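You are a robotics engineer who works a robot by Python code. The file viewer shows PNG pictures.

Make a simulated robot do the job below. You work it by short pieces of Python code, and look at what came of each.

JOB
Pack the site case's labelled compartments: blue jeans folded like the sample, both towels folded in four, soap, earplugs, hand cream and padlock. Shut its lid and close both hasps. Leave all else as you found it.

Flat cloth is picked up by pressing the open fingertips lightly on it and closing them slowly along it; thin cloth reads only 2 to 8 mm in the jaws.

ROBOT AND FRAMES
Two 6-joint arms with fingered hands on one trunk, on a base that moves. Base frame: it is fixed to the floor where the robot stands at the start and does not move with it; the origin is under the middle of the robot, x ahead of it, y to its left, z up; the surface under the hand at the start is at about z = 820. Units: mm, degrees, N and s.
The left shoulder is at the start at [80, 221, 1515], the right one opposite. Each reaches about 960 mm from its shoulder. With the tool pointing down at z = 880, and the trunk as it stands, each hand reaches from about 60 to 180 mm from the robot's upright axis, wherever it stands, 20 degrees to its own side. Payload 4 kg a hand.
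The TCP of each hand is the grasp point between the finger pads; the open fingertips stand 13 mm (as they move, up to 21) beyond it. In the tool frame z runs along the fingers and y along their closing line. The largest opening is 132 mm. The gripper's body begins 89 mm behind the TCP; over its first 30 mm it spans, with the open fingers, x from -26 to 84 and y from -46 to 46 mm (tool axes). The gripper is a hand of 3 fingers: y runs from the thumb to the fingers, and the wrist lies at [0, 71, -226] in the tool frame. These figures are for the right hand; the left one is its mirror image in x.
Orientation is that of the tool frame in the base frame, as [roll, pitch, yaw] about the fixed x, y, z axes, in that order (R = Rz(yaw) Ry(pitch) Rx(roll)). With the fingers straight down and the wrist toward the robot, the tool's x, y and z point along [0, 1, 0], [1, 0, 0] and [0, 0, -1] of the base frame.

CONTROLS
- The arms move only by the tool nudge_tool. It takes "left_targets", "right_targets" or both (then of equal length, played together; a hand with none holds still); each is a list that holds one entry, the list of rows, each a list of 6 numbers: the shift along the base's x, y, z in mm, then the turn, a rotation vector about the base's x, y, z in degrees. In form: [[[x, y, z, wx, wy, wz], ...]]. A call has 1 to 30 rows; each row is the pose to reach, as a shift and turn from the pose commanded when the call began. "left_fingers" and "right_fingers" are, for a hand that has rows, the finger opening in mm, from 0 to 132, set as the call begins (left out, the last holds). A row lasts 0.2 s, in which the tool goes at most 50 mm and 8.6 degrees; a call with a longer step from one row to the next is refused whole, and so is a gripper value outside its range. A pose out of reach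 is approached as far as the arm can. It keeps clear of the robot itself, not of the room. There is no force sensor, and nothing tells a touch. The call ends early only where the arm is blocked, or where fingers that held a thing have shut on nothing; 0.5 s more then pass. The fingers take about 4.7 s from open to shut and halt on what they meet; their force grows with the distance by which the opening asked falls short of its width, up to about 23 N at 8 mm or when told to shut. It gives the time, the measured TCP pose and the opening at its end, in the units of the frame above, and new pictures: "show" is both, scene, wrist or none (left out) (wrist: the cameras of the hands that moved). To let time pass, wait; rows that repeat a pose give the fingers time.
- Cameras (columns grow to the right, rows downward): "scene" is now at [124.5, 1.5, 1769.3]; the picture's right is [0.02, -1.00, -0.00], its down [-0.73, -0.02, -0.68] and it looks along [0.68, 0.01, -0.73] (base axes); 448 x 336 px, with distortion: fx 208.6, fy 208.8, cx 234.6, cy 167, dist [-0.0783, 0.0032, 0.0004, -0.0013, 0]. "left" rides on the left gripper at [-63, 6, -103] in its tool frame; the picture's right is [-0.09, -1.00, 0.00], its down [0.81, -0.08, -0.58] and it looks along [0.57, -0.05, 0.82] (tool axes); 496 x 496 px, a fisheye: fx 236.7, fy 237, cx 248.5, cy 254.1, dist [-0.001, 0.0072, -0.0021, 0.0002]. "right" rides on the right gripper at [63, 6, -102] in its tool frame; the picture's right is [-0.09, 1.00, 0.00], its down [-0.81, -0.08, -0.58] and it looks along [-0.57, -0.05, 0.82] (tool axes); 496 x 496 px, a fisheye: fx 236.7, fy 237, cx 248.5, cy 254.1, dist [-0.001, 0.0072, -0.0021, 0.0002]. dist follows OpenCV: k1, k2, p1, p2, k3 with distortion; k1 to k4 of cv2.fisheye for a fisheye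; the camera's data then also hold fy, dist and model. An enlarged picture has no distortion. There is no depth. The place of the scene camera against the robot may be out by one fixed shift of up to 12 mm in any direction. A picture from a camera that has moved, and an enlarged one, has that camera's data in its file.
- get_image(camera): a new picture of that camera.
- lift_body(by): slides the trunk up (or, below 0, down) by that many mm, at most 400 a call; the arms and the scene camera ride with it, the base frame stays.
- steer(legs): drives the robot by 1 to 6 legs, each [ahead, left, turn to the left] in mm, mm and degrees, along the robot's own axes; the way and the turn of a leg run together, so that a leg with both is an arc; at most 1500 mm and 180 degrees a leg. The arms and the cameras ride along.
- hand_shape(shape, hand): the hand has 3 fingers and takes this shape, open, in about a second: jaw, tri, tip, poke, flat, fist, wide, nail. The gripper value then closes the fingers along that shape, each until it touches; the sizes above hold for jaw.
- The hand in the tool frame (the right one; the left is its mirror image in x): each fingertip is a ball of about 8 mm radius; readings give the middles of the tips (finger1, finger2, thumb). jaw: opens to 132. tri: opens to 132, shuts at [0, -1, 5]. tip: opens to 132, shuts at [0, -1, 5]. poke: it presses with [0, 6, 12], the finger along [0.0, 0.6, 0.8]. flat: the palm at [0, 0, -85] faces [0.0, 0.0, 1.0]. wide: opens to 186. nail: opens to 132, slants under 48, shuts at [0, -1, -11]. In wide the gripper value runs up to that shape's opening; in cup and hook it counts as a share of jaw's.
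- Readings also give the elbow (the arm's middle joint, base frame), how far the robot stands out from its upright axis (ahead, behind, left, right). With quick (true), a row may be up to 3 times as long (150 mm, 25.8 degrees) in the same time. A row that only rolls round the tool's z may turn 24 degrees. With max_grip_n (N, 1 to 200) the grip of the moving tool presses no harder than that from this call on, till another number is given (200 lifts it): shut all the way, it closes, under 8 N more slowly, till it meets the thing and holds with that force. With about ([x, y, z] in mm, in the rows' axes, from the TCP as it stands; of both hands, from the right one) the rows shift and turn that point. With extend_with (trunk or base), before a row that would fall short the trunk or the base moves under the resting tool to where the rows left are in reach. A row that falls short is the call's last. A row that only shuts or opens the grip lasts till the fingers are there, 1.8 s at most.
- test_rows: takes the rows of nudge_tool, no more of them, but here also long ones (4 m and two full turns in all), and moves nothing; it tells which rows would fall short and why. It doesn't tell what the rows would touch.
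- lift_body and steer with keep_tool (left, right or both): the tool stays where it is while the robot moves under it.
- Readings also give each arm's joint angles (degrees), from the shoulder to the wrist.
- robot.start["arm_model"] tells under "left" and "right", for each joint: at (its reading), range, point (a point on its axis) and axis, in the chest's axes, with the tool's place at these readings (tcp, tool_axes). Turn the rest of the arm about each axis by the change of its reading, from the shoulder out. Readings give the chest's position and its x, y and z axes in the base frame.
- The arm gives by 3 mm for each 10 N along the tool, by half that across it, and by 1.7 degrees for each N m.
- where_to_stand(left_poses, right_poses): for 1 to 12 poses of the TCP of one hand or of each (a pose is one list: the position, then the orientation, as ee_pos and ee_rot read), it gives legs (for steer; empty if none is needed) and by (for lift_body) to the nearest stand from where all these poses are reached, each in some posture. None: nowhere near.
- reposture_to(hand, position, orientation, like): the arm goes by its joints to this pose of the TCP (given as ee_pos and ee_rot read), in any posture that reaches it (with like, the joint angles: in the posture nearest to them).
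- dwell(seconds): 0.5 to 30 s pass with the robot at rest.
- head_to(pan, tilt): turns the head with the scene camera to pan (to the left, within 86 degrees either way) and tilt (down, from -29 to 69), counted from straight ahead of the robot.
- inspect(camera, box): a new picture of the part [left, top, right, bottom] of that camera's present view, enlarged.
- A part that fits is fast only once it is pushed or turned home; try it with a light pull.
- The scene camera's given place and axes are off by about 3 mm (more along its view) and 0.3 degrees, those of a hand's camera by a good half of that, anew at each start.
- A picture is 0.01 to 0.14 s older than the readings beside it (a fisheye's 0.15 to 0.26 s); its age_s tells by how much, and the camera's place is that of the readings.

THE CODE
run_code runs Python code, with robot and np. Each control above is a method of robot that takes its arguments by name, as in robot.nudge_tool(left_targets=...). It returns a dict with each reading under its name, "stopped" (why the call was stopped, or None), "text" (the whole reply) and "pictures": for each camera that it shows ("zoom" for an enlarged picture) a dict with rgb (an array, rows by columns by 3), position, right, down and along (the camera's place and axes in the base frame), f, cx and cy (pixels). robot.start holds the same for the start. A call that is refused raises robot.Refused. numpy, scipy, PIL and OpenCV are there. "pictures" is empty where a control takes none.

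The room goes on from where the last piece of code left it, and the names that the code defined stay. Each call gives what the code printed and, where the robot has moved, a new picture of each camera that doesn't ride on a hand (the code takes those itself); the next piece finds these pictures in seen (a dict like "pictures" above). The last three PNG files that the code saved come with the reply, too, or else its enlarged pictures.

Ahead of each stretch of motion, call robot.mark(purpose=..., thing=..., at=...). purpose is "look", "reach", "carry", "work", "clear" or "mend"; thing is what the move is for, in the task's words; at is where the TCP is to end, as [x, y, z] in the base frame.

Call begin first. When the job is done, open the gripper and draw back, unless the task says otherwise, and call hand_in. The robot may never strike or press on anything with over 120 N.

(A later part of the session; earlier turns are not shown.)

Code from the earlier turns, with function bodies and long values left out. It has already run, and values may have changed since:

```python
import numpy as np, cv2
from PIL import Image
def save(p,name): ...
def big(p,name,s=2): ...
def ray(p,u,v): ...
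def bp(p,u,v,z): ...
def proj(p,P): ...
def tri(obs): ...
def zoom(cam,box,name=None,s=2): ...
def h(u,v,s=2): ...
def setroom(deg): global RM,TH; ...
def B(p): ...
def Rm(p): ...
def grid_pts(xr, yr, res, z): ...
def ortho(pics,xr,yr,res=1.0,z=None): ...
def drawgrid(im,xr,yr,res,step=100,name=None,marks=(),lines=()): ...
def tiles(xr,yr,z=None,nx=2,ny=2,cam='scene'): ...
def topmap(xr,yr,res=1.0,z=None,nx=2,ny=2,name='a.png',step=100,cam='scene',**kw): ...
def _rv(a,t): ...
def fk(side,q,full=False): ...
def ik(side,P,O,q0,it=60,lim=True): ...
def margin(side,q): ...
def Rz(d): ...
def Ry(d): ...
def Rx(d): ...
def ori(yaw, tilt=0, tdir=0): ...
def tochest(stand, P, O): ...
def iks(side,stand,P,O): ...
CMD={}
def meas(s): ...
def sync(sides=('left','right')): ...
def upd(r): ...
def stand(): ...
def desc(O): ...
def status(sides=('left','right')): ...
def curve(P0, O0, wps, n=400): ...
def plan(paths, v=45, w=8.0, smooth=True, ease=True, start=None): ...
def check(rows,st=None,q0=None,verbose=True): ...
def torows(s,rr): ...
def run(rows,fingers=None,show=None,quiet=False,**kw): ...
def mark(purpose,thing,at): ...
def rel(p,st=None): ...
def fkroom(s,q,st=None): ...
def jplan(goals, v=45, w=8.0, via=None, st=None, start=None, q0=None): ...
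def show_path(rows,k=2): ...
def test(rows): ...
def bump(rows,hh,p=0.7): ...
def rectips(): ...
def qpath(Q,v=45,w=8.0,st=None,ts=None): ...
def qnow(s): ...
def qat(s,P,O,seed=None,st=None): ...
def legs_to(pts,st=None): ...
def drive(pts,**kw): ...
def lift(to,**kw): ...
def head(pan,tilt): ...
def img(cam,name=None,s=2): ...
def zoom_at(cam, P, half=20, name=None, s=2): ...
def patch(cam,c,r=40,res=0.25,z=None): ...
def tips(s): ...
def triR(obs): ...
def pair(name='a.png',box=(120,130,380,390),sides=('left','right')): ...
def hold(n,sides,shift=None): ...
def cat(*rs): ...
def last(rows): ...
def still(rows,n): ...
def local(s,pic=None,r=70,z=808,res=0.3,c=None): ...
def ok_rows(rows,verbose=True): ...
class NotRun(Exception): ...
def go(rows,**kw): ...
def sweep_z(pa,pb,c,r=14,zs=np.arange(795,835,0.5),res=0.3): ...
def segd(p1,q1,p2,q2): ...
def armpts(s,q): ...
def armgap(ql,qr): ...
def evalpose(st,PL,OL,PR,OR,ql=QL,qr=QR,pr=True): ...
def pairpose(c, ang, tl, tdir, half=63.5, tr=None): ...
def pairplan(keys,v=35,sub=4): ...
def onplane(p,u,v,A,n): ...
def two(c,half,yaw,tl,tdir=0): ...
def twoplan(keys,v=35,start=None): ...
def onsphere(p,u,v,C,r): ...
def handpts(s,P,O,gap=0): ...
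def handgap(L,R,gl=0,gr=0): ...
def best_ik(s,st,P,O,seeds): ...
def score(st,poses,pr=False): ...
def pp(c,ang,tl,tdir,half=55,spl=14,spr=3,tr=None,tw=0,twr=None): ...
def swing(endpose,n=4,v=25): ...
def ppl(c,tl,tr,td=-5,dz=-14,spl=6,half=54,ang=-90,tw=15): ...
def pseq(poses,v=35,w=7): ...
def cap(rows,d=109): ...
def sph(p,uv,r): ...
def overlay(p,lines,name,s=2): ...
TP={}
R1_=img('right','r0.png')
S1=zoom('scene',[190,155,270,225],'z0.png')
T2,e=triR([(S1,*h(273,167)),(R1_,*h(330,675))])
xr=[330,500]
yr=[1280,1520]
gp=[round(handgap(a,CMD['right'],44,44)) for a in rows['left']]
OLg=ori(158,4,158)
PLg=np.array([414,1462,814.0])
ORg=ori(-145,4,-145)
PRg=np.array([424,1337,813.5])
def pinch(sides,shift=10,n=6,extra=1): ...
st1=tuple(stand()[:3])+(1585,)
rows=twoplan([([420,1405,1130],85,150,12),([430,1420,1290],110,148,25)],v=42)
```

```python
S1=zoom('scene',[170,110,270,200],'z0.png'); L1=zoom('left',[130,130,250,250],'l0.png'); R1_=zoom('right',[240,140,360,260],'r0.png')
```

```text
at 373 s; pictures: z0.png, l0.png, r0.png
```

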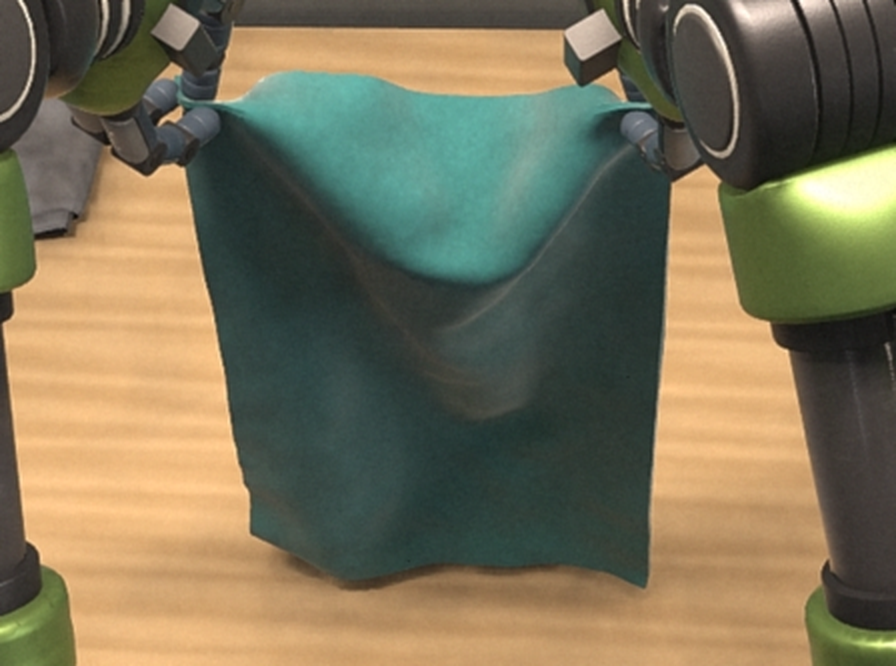

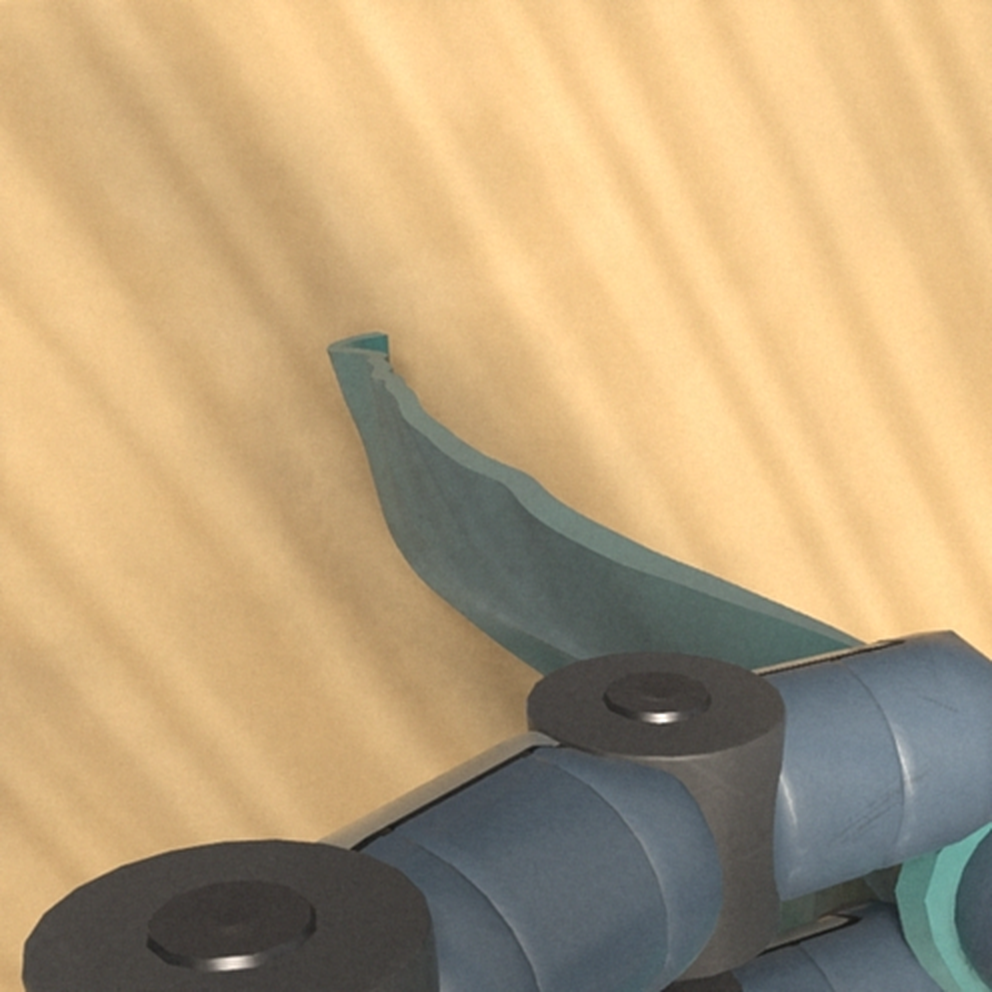

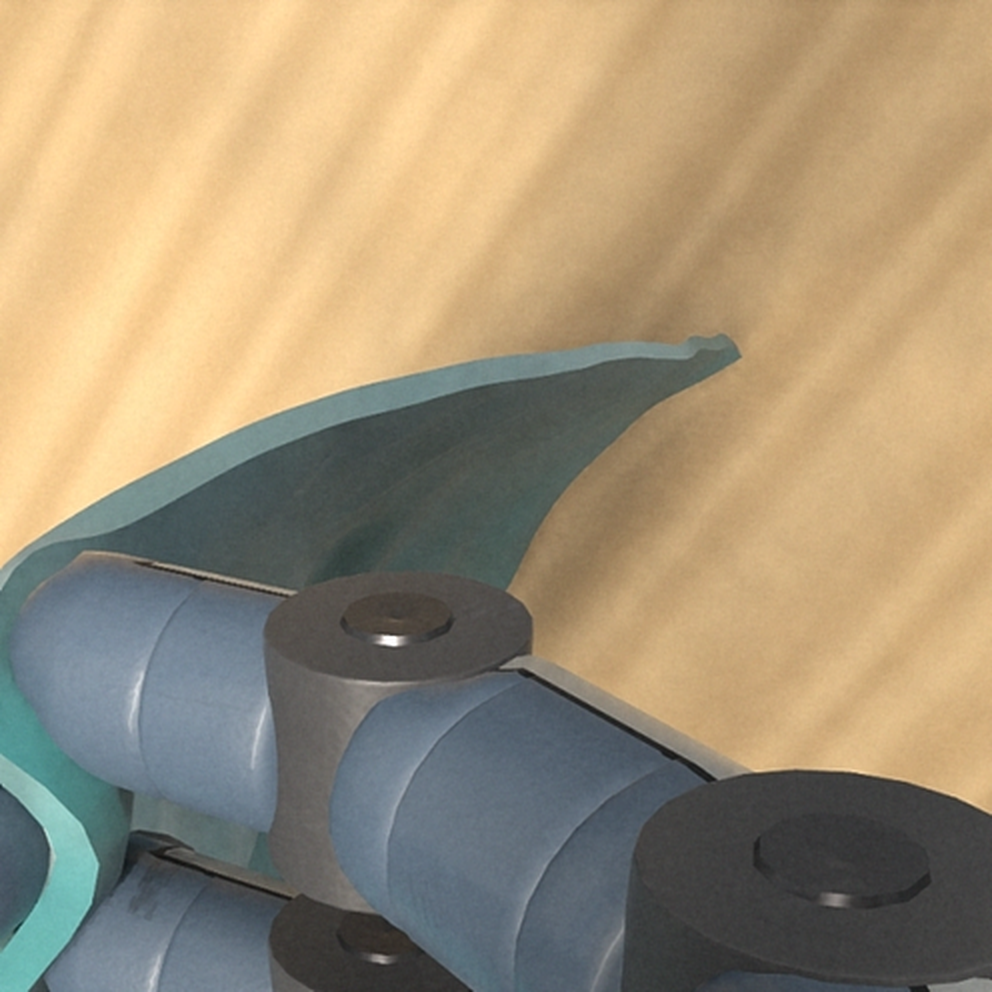

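```python
for nm,obs in [('BR',[(S1,*h(646,588)),(R1_,*h(741,356))]),('BL',[(S1,*h(251,535)),(L1,*h(329,348))]),('BLtip',[(S1,*h(290,550)),(L1,*h(388,335))])]:
    P,e=triR(obs); TP[nm]=P; print(nm,P.round(),np.round(e,1))
for uv in [(350,582),(430,565),(580,567)]: print(onplane(S1,*h(*uv),[425,0,0],np.array([1,0,0.])).round())
for uv in [(262,80),(300,72),(380,80),(470,97),(590,85)]: print(onplane(S1,*h(*uv),[450,0,0],np.array([1,0,0.])).round())
print(tips('left').round(),tips('right').round())
```

```text
BR [ 407. 1288.  823.] [3. 3.]
BL [ 427. 1570.  858.] [2.6 2.6]
BLtip [ 449. 1559.  788.] [6.8 6.8]
[ 425. 1505.  790.]
[ 425. 1443.  819.]
[ 425. 1333.  819.]
[ 450. 1493. 1288.]
[ 450. 1473. 1293.]
[ 450. 1436. 1288.]
[ 450. 1393. 1277.]
[ 450. 1335. 1286.]
[[ 434. 1541. 1288.]
 [ 421. 1522. 1282.]
 [ 437. 1525. 1290.]] [[ 433. 1296. 1287.]
 [ 422. 1318. 1283.]
 [ 438. 1314. 1291.]]
at 373 s; pictures: none, as the robot has not moved
```

```python
def fold_keys(X0,Yc,half=133):
    return [([X0+55,Yc,1275],half,150,40),([X0-10,Yc,1245],half,150,35),([X0-235,Yc,1035],half,150,18),([X0-110,Yc,930],half,152,6),([X0-10,Yc,826],half,155,0)]
SL=[[0,10,0,100,10,-85,150],[-20,20,0,100,20,-70,100]]; SR=[[0,10,0,100,-10,-85,-150],[-10,10,0,100,10,-85,150],[0,20,0,100,-10,-70,100]]
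print(qnow('right'))
for X in (-185,-130):
  for cz in (1400,1450,1500):
    st_=(X,1440,0,cz); X0=510
    print(st_,score(st_,[two(*k) for k in fold_keys(X0,1440)]),score(st_,[pp([X0-120,1440,818],0,0,0,half=95,spl=0,spr=0)]))
score((-130,1440,0,1450),[two(*k) for k in fold_keys(510,1440)]+[pp([390,1440,818],0,0,0,half=95,spl=0,spr=0)],True)
```

```text
[-20.5  18.4   0.  119.    1.5 -75.2 164.3]
(-185, 1440, 0, 1400) (5.6738023243205475, np.float64(265.9926911711636)) (31.680942261387457, np.float64(182.67804801323751))
(-185, 1440, 0, 1450) (11.029602014542633, np.float64(265.99306900617864)) (-1, 0)
(-185, 1440, 0, 1500) (np.float64(8.450299060361559), np.float64(265.9964107839573)) (-1, 0)
(-130, 1440, 0, 1400) (-1, 0) (np.float64(24.384363886944122), np.float64(172.73866831383606))
(-130, 1440, 0, 1450) (np.float64(2.472030111982736), np.float64(265.99669159641314)) (np.float64(24.529095164478676), np.float64(184.96630694727668))
(-130, 1440, 0, 1500) (np.float64(-0.6865872038956446), np.float64(265.999629671788)) (10.094480981346232, np.float64(189.89231971988883))
[ 565. 1573. 1275.] [ -7.  29. 119.  13. -72. 154.] [ -7.  29. 119.  13. -72. 154.] gap 266
[ 500. 1573. 1245.] [ -8.  22. 129.  11. -79. 157.] [ -8.  22. 129.  11. -79. 157.] gap 266
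[ 275. 1573. 1035.] [-15. -22. 143.   7. -65. 162.] [-15. -23. 143.   7. -65. 162.] gap 266
[ 400. 1573.  930.] [ -9.  -1. 109.  13. -65. 159.] [ -8.  -1. 109.  13. -65. 159.] gap 266
[ 500. 1573.  826.] [ -7.  18.  69.  15. -50. 156.] [ -7.  18.  69.  15. -50. 156.] gap 266
[ 295. 1440.  818.] [-23.  -0.  91.  37. -76. 109.] [-16.  32.  46.  41. -71.  94.] gap 185
at 373 s; pictures: none, as the robot has not moved
```

```python
mark('carry','teal towel',[565,1563,1290])
drive([(-185,1430,0)])
rows=twoplan([([560,1430,1292],130,150,35)],v=35)
r=go(rows)
lift(1450,keep_tool='both')
S1=zoom('scene',[185,75,285,175],'z0.png'); img('left','l0.png'); img('right','r0.png')
```

```text
t 374.9 stand [-187.7 1428.7    0.1 1585. ] stopped None
  left [ 431.8 1606.8 1291.4] yaw 145 tilt 25 dir -1 gap 0.0 off [0. 0. 0.] q [ -0.  15. 125.  21. -80. 151.]
  right [ 429.7 1387.  1290.9] yaw -146 tilt 25 dir -0 gap 0.0 off [0. 0. 0.] q [-21.  18. 120.   1. -76. 164.]
  left 5 rows; margin 21 at 0 [ -2.  18. 119.  19. -75. 151.] err 0.0 at 0 elbow z 1240 dq 6 end [ -6.  26. 101.  15. -57. 150.]
  right 5 rows; margin 10 at 0 [-17.  20. 116.   4. -72. 162.] err 0.0 at 0 elbow z 1245 dq 4 end [ -6.  26. 101.  15. -57. 150.]
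t 377.6 stand [-187.7 1428.7    0.1 1585. ] stopped None
  left [ 560.6 1562.7 1291.4] yaw 145 tilt 35 dir -0 gap 0.0 off [ 0.6  2.7 -0.6] q [ -6.  25. 103.  16. -57. 150.]
  right [ 560.8 1303.1 1292. ] yaw -145 tilt 35 dir -1 gap 0.0 off [0.8 3.1 0. ] q [ -7.  25. 103.  14. -57. 150.]
t 380.2 stand [-187.7 1428.7    0.1 1449.8] stopped None
  left [ 560.8 1562.6 1291.3] yaw 145 tilt 35 dir -0 gap 0.0 off [0. 0. 0.] q [ -6.  38. 108.  14. -75. 155.]
  right [ 560.9 1303.2 1291.6] yaw -145 tilt 35 dir -0 gap 0.0 off [0. 0. 0.] q [ -7.  39. 108.  12. -75. 155.]
at 381 s; pictures: scene, z0.png, l0.png, r0.png
```

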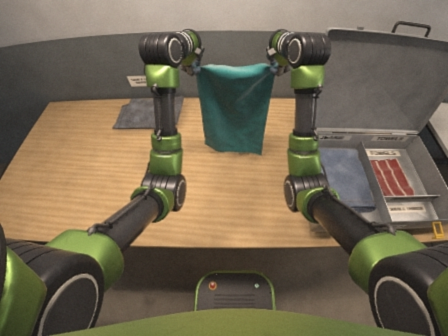

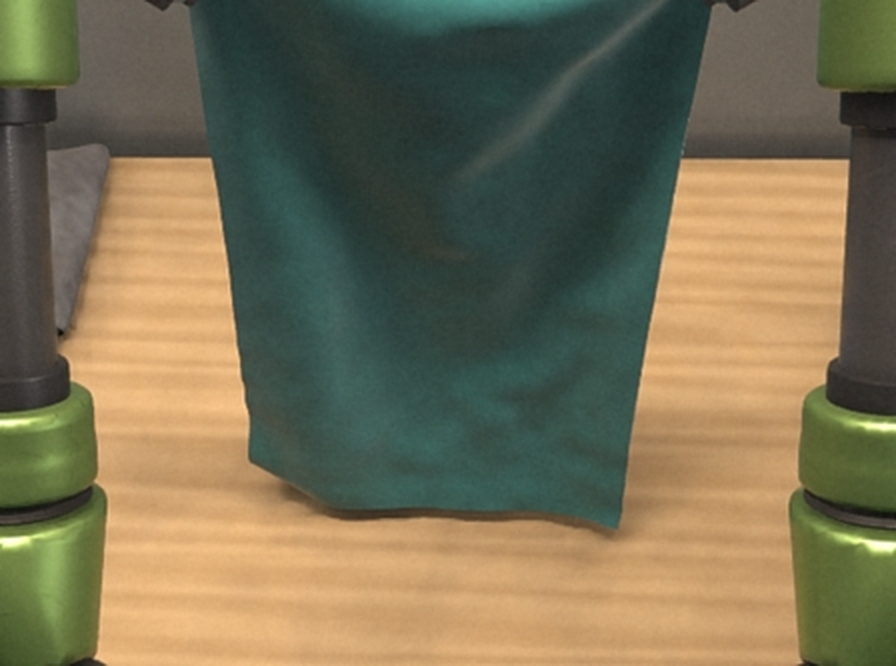

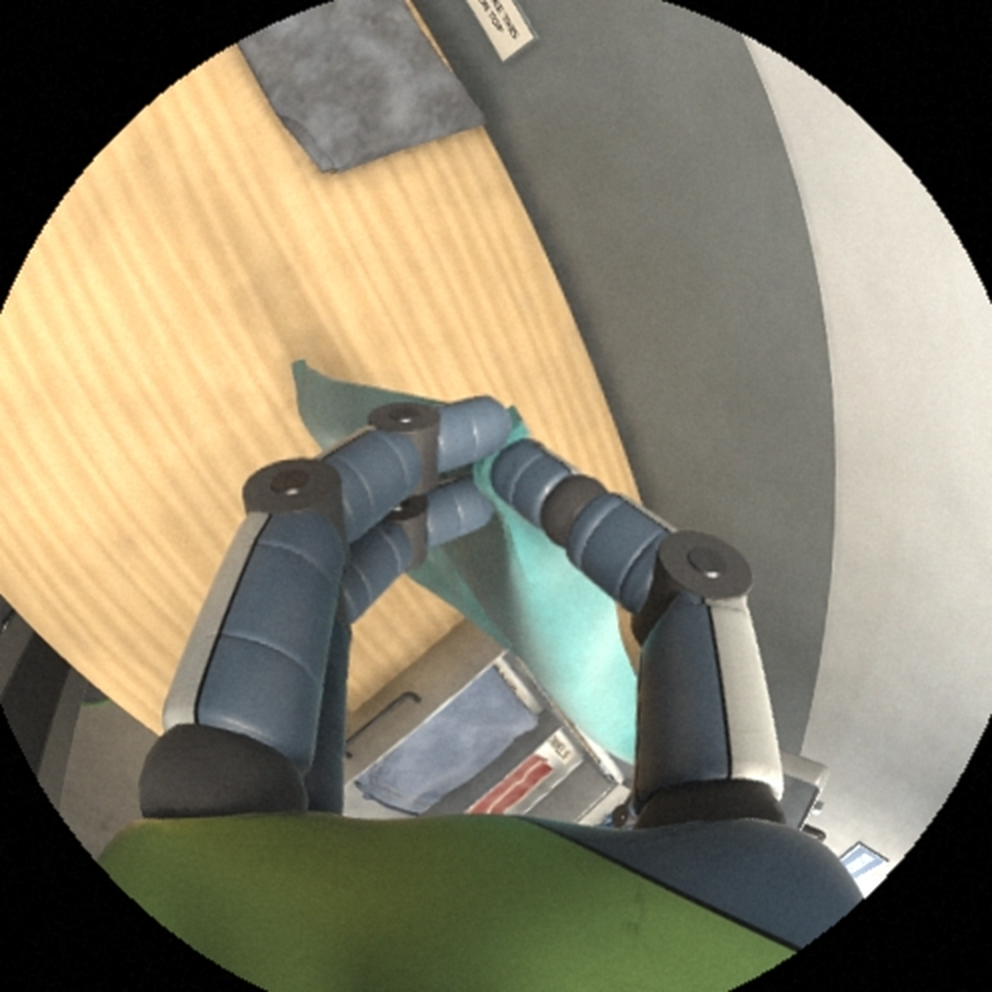

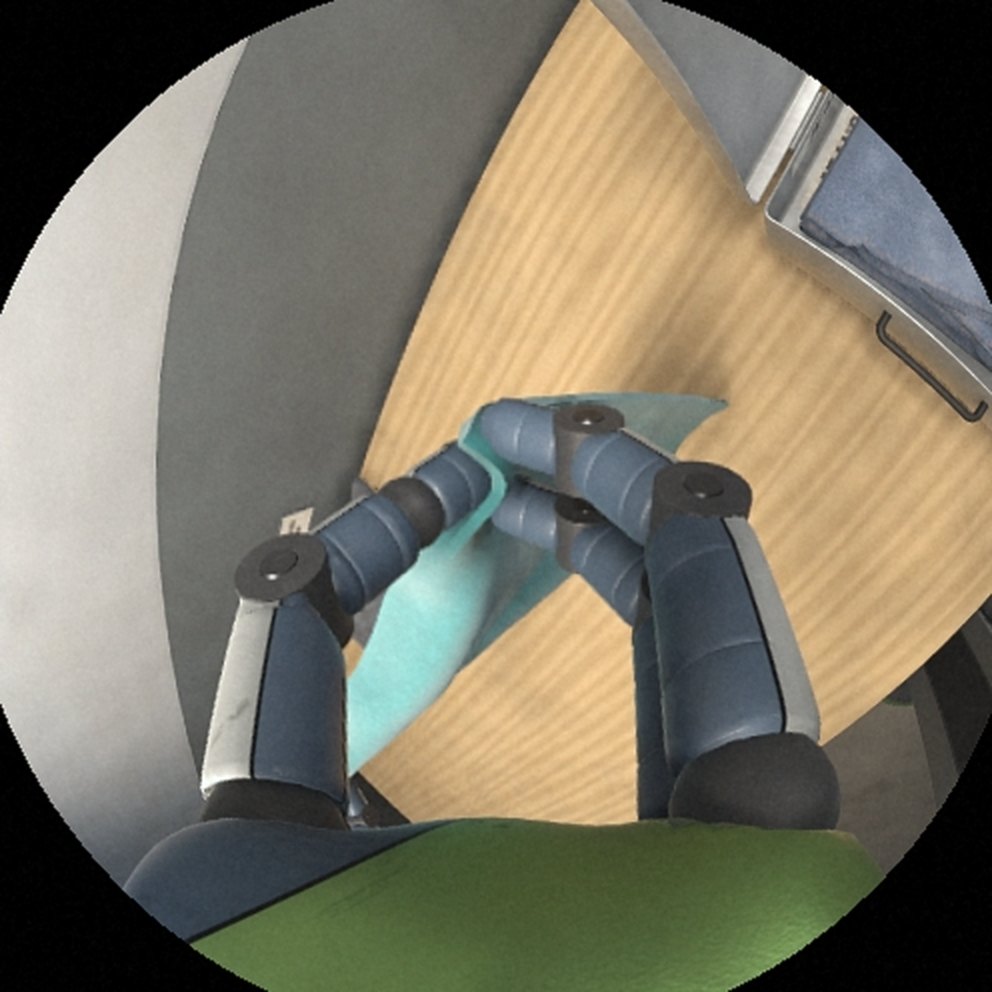

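```python
S1=zoom('scene',[185,45,285,105],'z0.png'); S2=zoom('scene',[198,130,228,158],'z1.png'); L1=zoom('left',[130,165,190,225],'l0.png')
```

```text
at 382 s; pictures: z0.png, z1.png, l0.png
```

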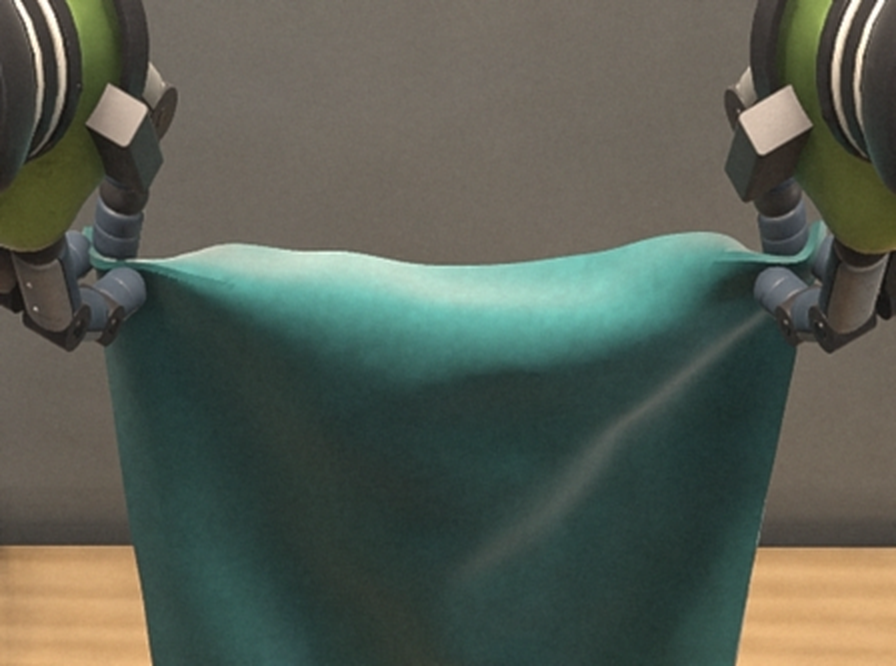

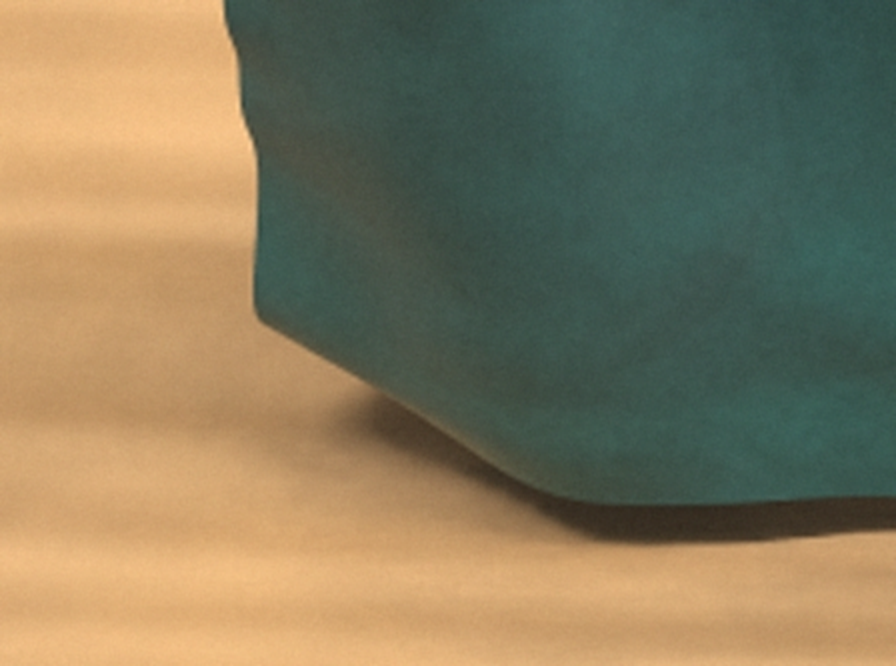

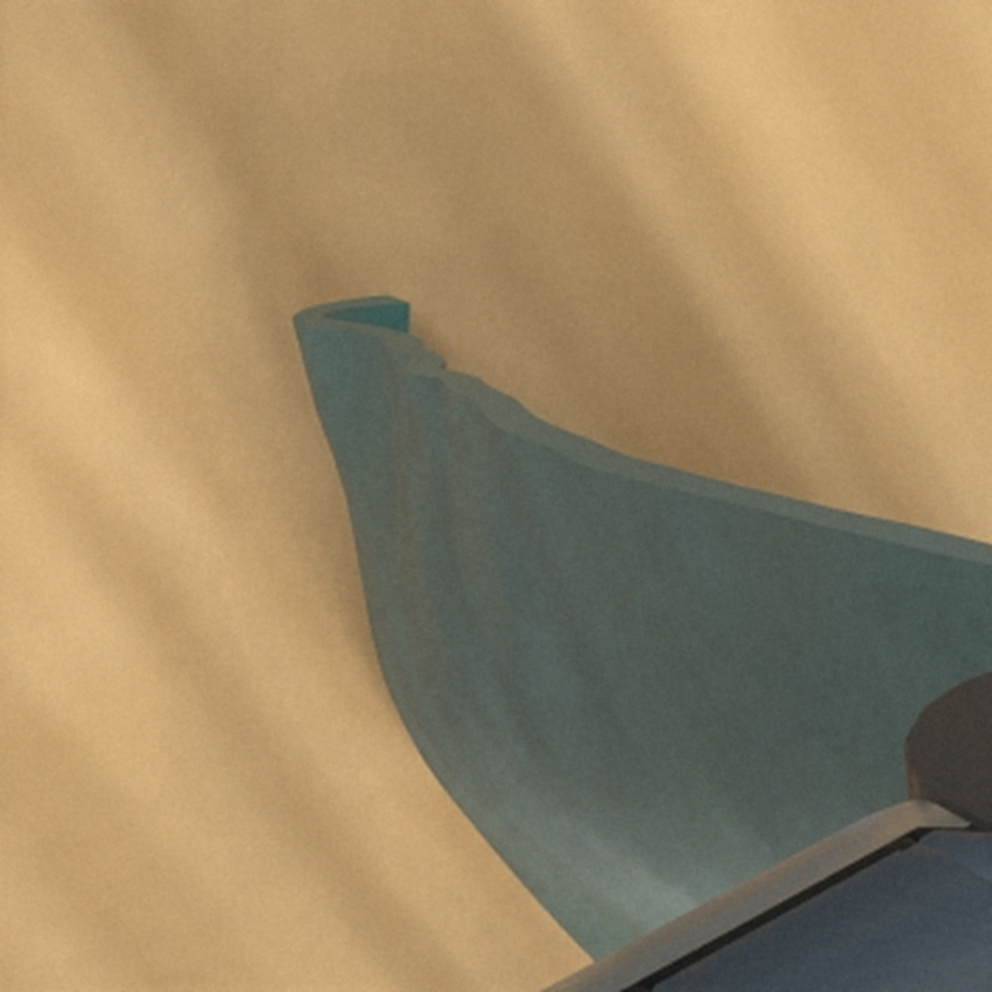

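```python
mark('work','teal towel',[280,1564,1035])
rows=twoplan([([555,1430,1266],133,150,35),([490,1430,1243],134,150,32),([385,1430,1145],134,150,25),([280,1430,1038],134,150,18)],v=32)
r=go(rows)
topmap([200,620],[1200,1660],res=0.5,z=805,nx=1,ny=1,name='a.png',step=50); img('left','l0.png'); img('right','r0.png')
```

```text
left 13 rows; margin 12 at 12 [-11. -12. 135.  11. -68. 159.] err 0.0 at 6 elbow z 1073 dq 6 end [-11. -12. 135.  11. -68. 159.]
  right 13 rows; margin 12 at 12 [-11. -12. 135.  10. -68. 159.] err 0.0 at 6 elbow z 1074 dq 6 end [-11. -12. 135.  10. -68. 159.]
t 385.1 stand [-187.8 1428.8    0.1 1449.8] stopped None
  left [ 279.5 1563.5 1039. ] yaw 149 tilt 18 dir -0 gap 0.0 off [-0.5 -0.5  1. ] q [-11. -13. 136.  10. -68. 159.]
  right [ 279.6 1295.5 1038.7] yaw -149 tilt 18 dir 1 gap 0.0 off [-0.4 -0.5  0.7] q [-11. -13. 136.  10. -68. 159.]
at 386 s; pictures: scene, a.png, l0.png, r0.png
```

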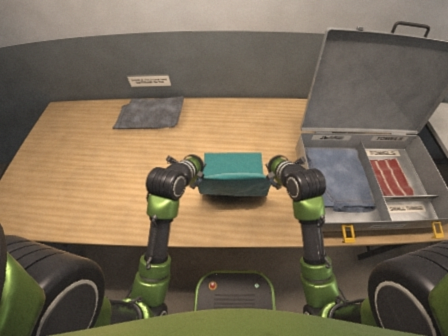

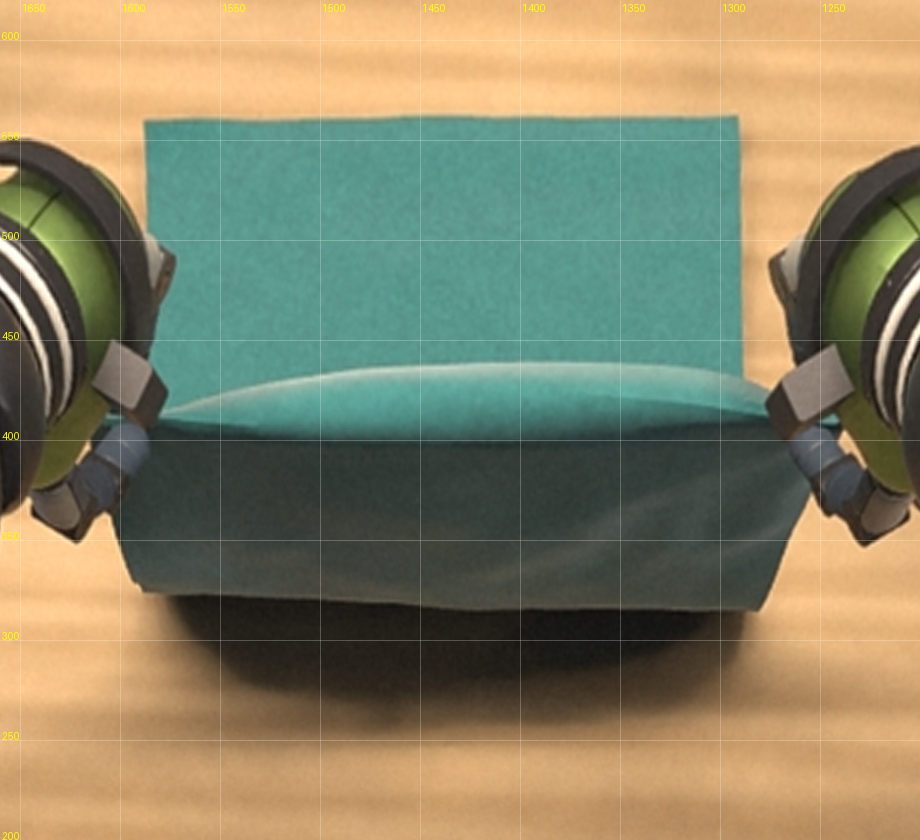

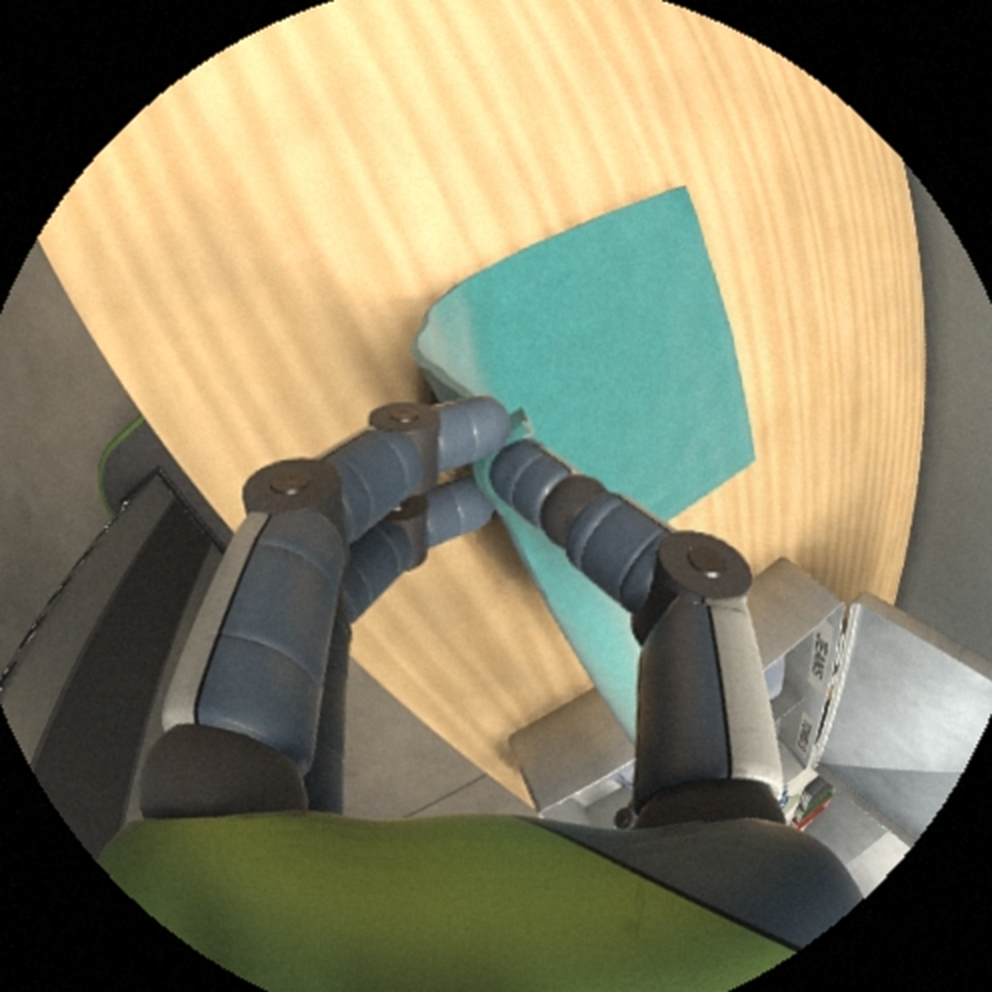

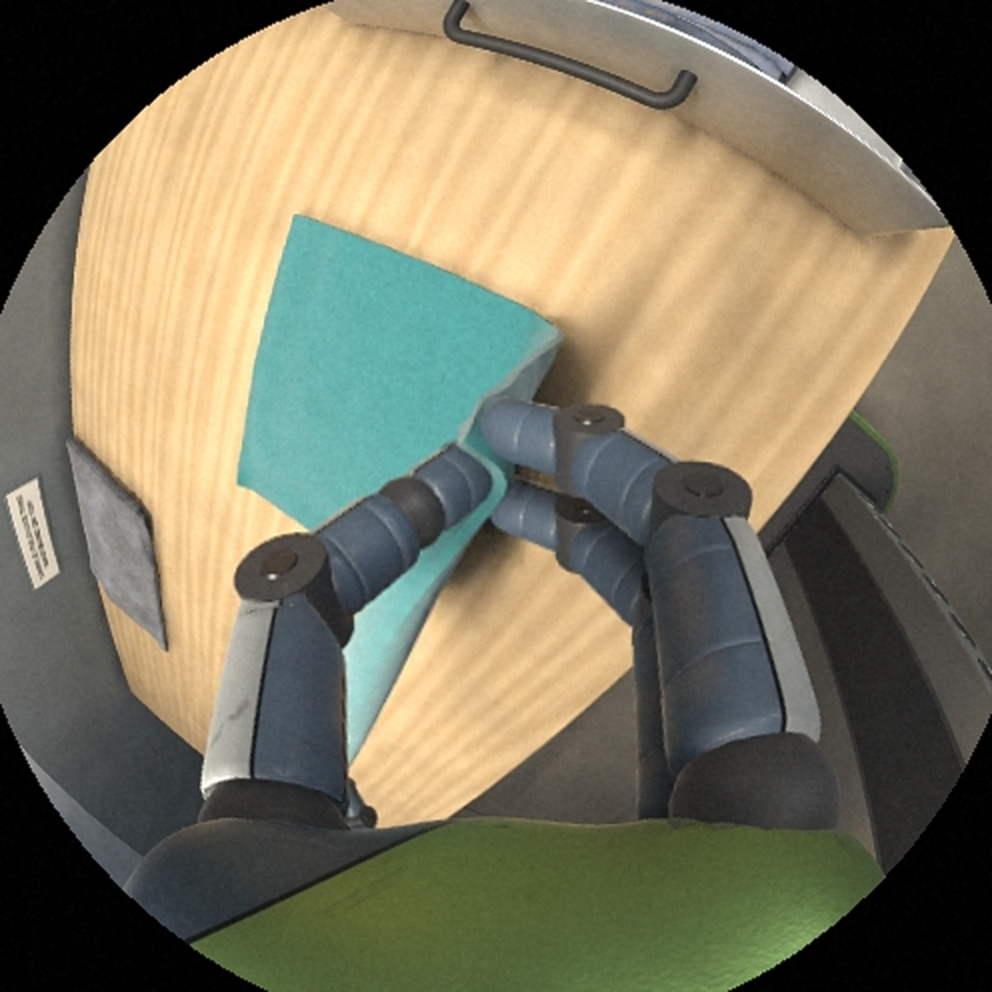

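```python
L1=img('left'); R1_=img('right')
cL=Rm(bp(L1,*h(685,186),805)); cR=Rm(bp(R1_,*h(295,214),805)); print(cL.round(),cR.round(),Rm(bp(L1,*h(754,461),805)).round(),Rm(bp(R1_,*h(238,484),805)).round())
Yc=(cL[1]+cR[1])/2; Xe=(cL[0]+cR[0])/2
def two2(XL,XR,z,half,yaw,tl):
    L,R=two([0,Yc,z],half,yaw,tl); return (L[0]+[XL,0,0],L[1]),(R[0]+[XR,0,0],R[1])
poses=[two2(345,348,1005,134,150,14),two2(440,447,925,134,153,8),two2(Xe-30,Xe-20,848,134,156,5)]
mark('work','teal towel',poses[-1][0][0])
rows=pseq(poses,v=30)
r=go(rows)
topmap([250,620],[1200,1660],res=0.5,z=808,nx=1,ny=1,name='a.png',step=50); pair('b.png',(130,110,370,350));
```

```text
[ 553. 1592.  805.] [ 560. 1296.  805.] [ 555. 1299.  805.] [ 557. 1596.  805.]
hand gap 192 spacing 268 268
  left 11 rows; margin 15 at 0 [ -9.  -8. 130.  13. -69. 157.] err 0.0 at 9 elbow z 1073 dq 12 end [ -5.  30.  53.  18. -42. 151.]
  right 11 rows; margin 13 at 0 [-11.  -7. 130.  10. -69. 159.] err 0.0 at 9 elbow z 1073 dq 13 end [ -7.  33.  49.  16. -39. 154.]
t 388.7 stand [-187.6 1428.8    0.1 1449.8] stopped None
  left [ 526.3 1578.1  847.6] yaw 156 tilt 5 dir -2 gap 0.0 off [-0.6  0.1 -0.4] q [ -4.  28.  57.  18. -43. 152.]
  right [ 536.8 1310.   847.9] yaw -156 tilt 5 dir -1 gap 0.0 off [-0.1  0.  -0.1] q [ -8.  31.  52.  15. -41. 155.]
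at 389 s; pictures: scene, a.png, b.png
```

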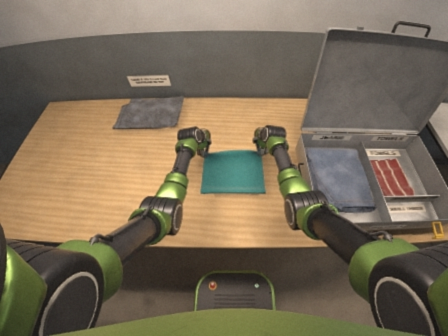

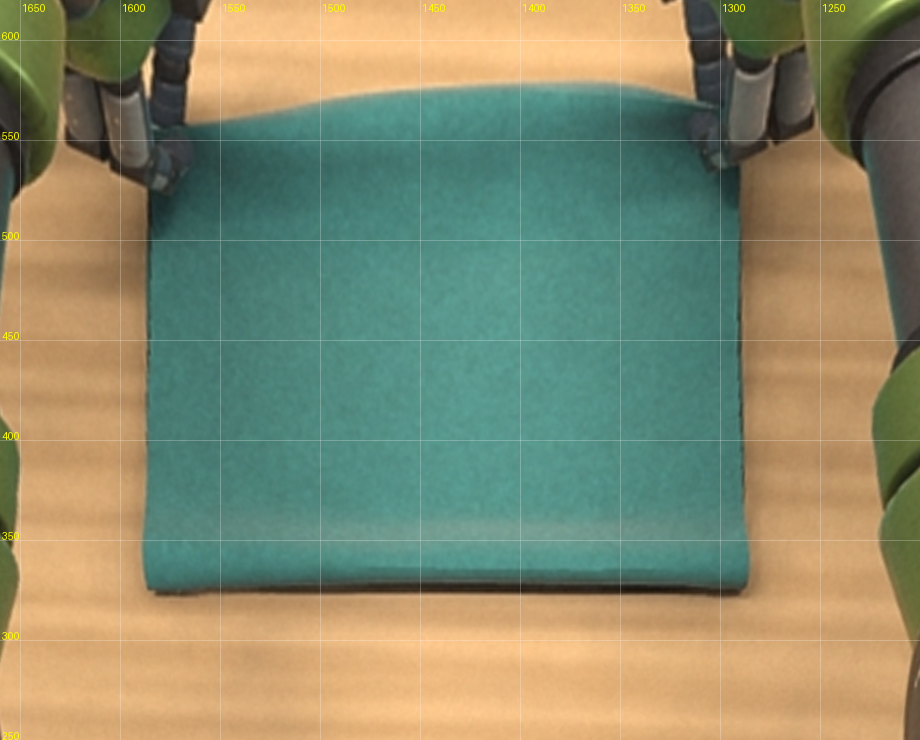

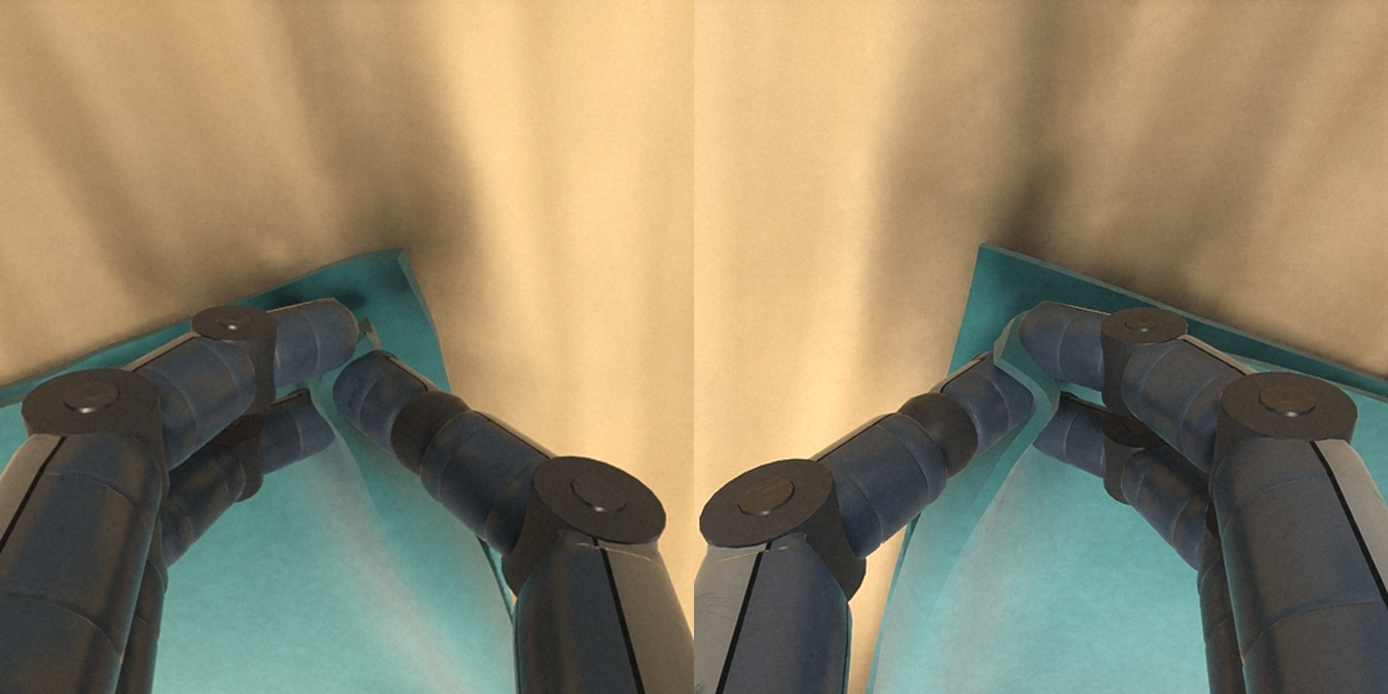

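```python
rows=pseq([two2(541,548,826,134,156,3)],v=14)
r=go(rows)
mark('clear','teal towel',[535,1585,880])
r=run(hold(1,['left','right']),fingers={'left':24,'right':24})
a=two2(543,550,870,137,156,3)
st2=(-88,1430,0,1450)
print(score(st2,[pp([440,Yc,818],0,0,0,half=92,spl=0,spr=0)],True))
b=pp([340,Yc,915],0,5,0,half=92,spl=0,spr=0)
mark('reach','teal towel',[348,Yc,915])
rows=plan({'left':[a[0],(np.array([390,1540,930.]),ori(125,4,0)),b[0]],'right':[a[1],(np.array([520,1370,930.]),ori(-125,4,0)),b[1]]},v=[20,42,42])
print([round(handgap(p,q,60,60)) for p,q in zip(rows['left'],rows['right'])])
r=go({s:rr[:3] for s,rr in rows.items()})
topmap([250,620],[1200,1660],res=0.5,z=809,nx=1,ny=1,name='a.png',step=50);
```

```text
hand gap 192 spacing 268 268
  left 2 rows; margin 23 at 0 [ -4.  33.  46.  20. -39. 149.] err 0.0 at 1 elbow z 1157 dq 11 end [ -4.  37.  38.  22. -35. 147.]
  right 2 rows; margin 20 at 0 [ -7.  36.  41.  18. -36. 152.] err 0.0 at 1 elbow z 1169 dq 11 end [ -7.  40.  31.  20. -32. 149.]
t 390.8 stand [-187.7 1428.7    0.1 1449.8] stopped None
  left [ 540.3 1578.2  825.9] yaw 156 tilt 3 dir -3 gap 0.0 off [-0.7  0.2 -0.1] q [ -4.  34.  43.  20. -38. 148.]
  right [ 547.  1309.5  826.3] yaw -156 tilt 3 dir -3 gap 0.0 off [-1.  -0.5  0.3] q [ -7.  37.  39.  18. -35. 152.]
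t 392.2 stand [-187.7 1428.7    0.1 1449.8] stopped None
  left [ 540.1 1578.8  825.6] yaw 156 tilt 3 dir -3 gap 24.9 off [-0.9  0.8 -0.4] q [ -4.  34.  43.  20. -38. 148.]
  right [ 546.9 1309.2  826.2] yaw -156 tilt 3 dir -4 gap 22.0 off [-1.1 -0.8  0.2] q [ -7.  37.  39.  18. -35. 152.]
[ 348. 1444.  818.] [-21.   0.  90.  38. -78. 107.] [-17.  34.  41.  41. -69.  94.] gap 184
(np.float64(25.285596456324164), np.float64(184.00340417179098))
[197, 198, 192, 166, 139, 125, 115, 114, 112, 88, 68, 56]
  left 3 rows; margin 21 at 1 [ -4.  34.  49.  18. -43. 151.] err 0.0 at 1 elbow z 1157 dq 5 end [ -4.  33.  54.  20. -48. 147.]
  right 3 rows; margin 18 at 1 [ -7.  37.  44.  16. -41. 154.] err 0.0 at 1 elbow z 1169 dq 6 end [ -7.  36.  49.  18. -45. 150.]
t 393.5 stand [-187.7 1428.7    0.1 1449.8] stopped None
  left [ 538.4 1580.7  878.3] yaw 153 tilt 3 dir 0 gap 24.6 off [-0.9  0.5  0.1] q [ -4.  31.  58.  20. -50. 148.]
  right [ 547.6 1307.8  878.9] yaw -153 tilt 3 dir 1 gap 23.5 off [-1.9 -0.6  0.7] q [ -7.  34.  54.  18. -47. 152.]
at 393 s; pictures: scene, a.png
```

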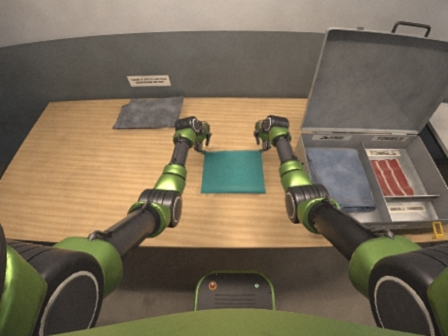

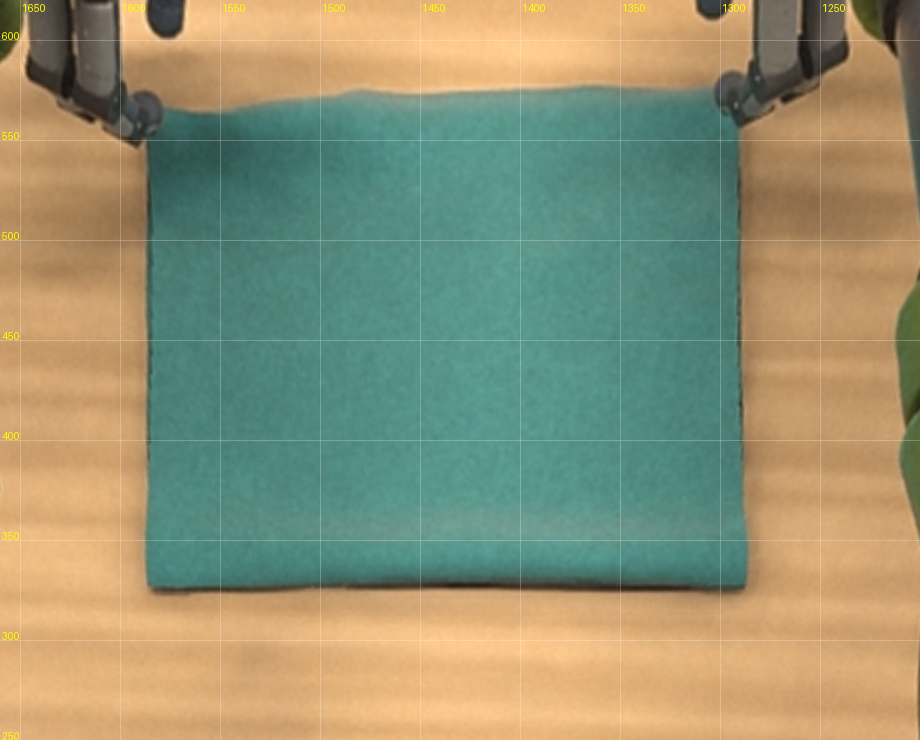

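```python
La=img('left'); Ra=img('right')
r=go({s:rr[3:] for s,rr in rows.items()},fingers={'left':64,'right':64})
drive([(-88,1430,0)])
robot.dwell(seconds=0.5)
L1=img('left','l0.png'); R1_=img('right','r0.png')
xr=[290,620];yr=[1250,1640]
ims=[np.array(drawgrid(ortho([p],xr,yr,0.6,809),xr,yr,0.6,50)) for p in (La,Ra,L1,R1_)]
Image.fromarray(np.vstack([np.hstack(ims[:2]),np.hstack(ims[2:])])).save('a.png')
```

```text
left 9 rows; margin 28 at 8 [-22.  -2. 109.  35. -87. 114.] err 0.0 at 2 elbow z 1074 dq 13 end [-22.  -2. 109.  35. -87. 114.]
  right 9 rows; margin 28 at 0 [ -7.  35.  53.  22. -50. 144.] err 0.0 at 1 elbow z 1133 dq 8 end [-17.  27.  71.  37. -81. 105.]
t 396.7 stand [-187.7 1428.7    0.1 1449.8] stopped None
  left [ 246.4 1444.5  915.7] yaw 90 tilt 5 dir 1 gap 62.9 off [-1.6  0.5  0.7] q [-22.  -3. 111.  35. -86. 115.]
  right [ 431.4 1443.1  915.3] yaw -90 tilt 5 dir -0 gap 62.7 off [-0.6 -0.8  0.3] q [-18.  26.  73.  37. -82. 106.]
t 398.9 stand [ -85.8 1429.9    0.1 1449.8] stopped None
  left [ 343.  1445.6  915.8] yaw 90 tilt 5 dir 1 gap 62.9 off [0. 0. 0.] q [-22.  -3. 111.  35. -86. 115.]
  right [ 527.7 1444.4  915.8] yaw -90 tilt 5 dir -0 gap 62.7 off [0. 0. 0.] q [-18.  26.  73.  37. -82. 106.]
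at 399 s; pictures: scene, l0.png, r0.png, a.png
```

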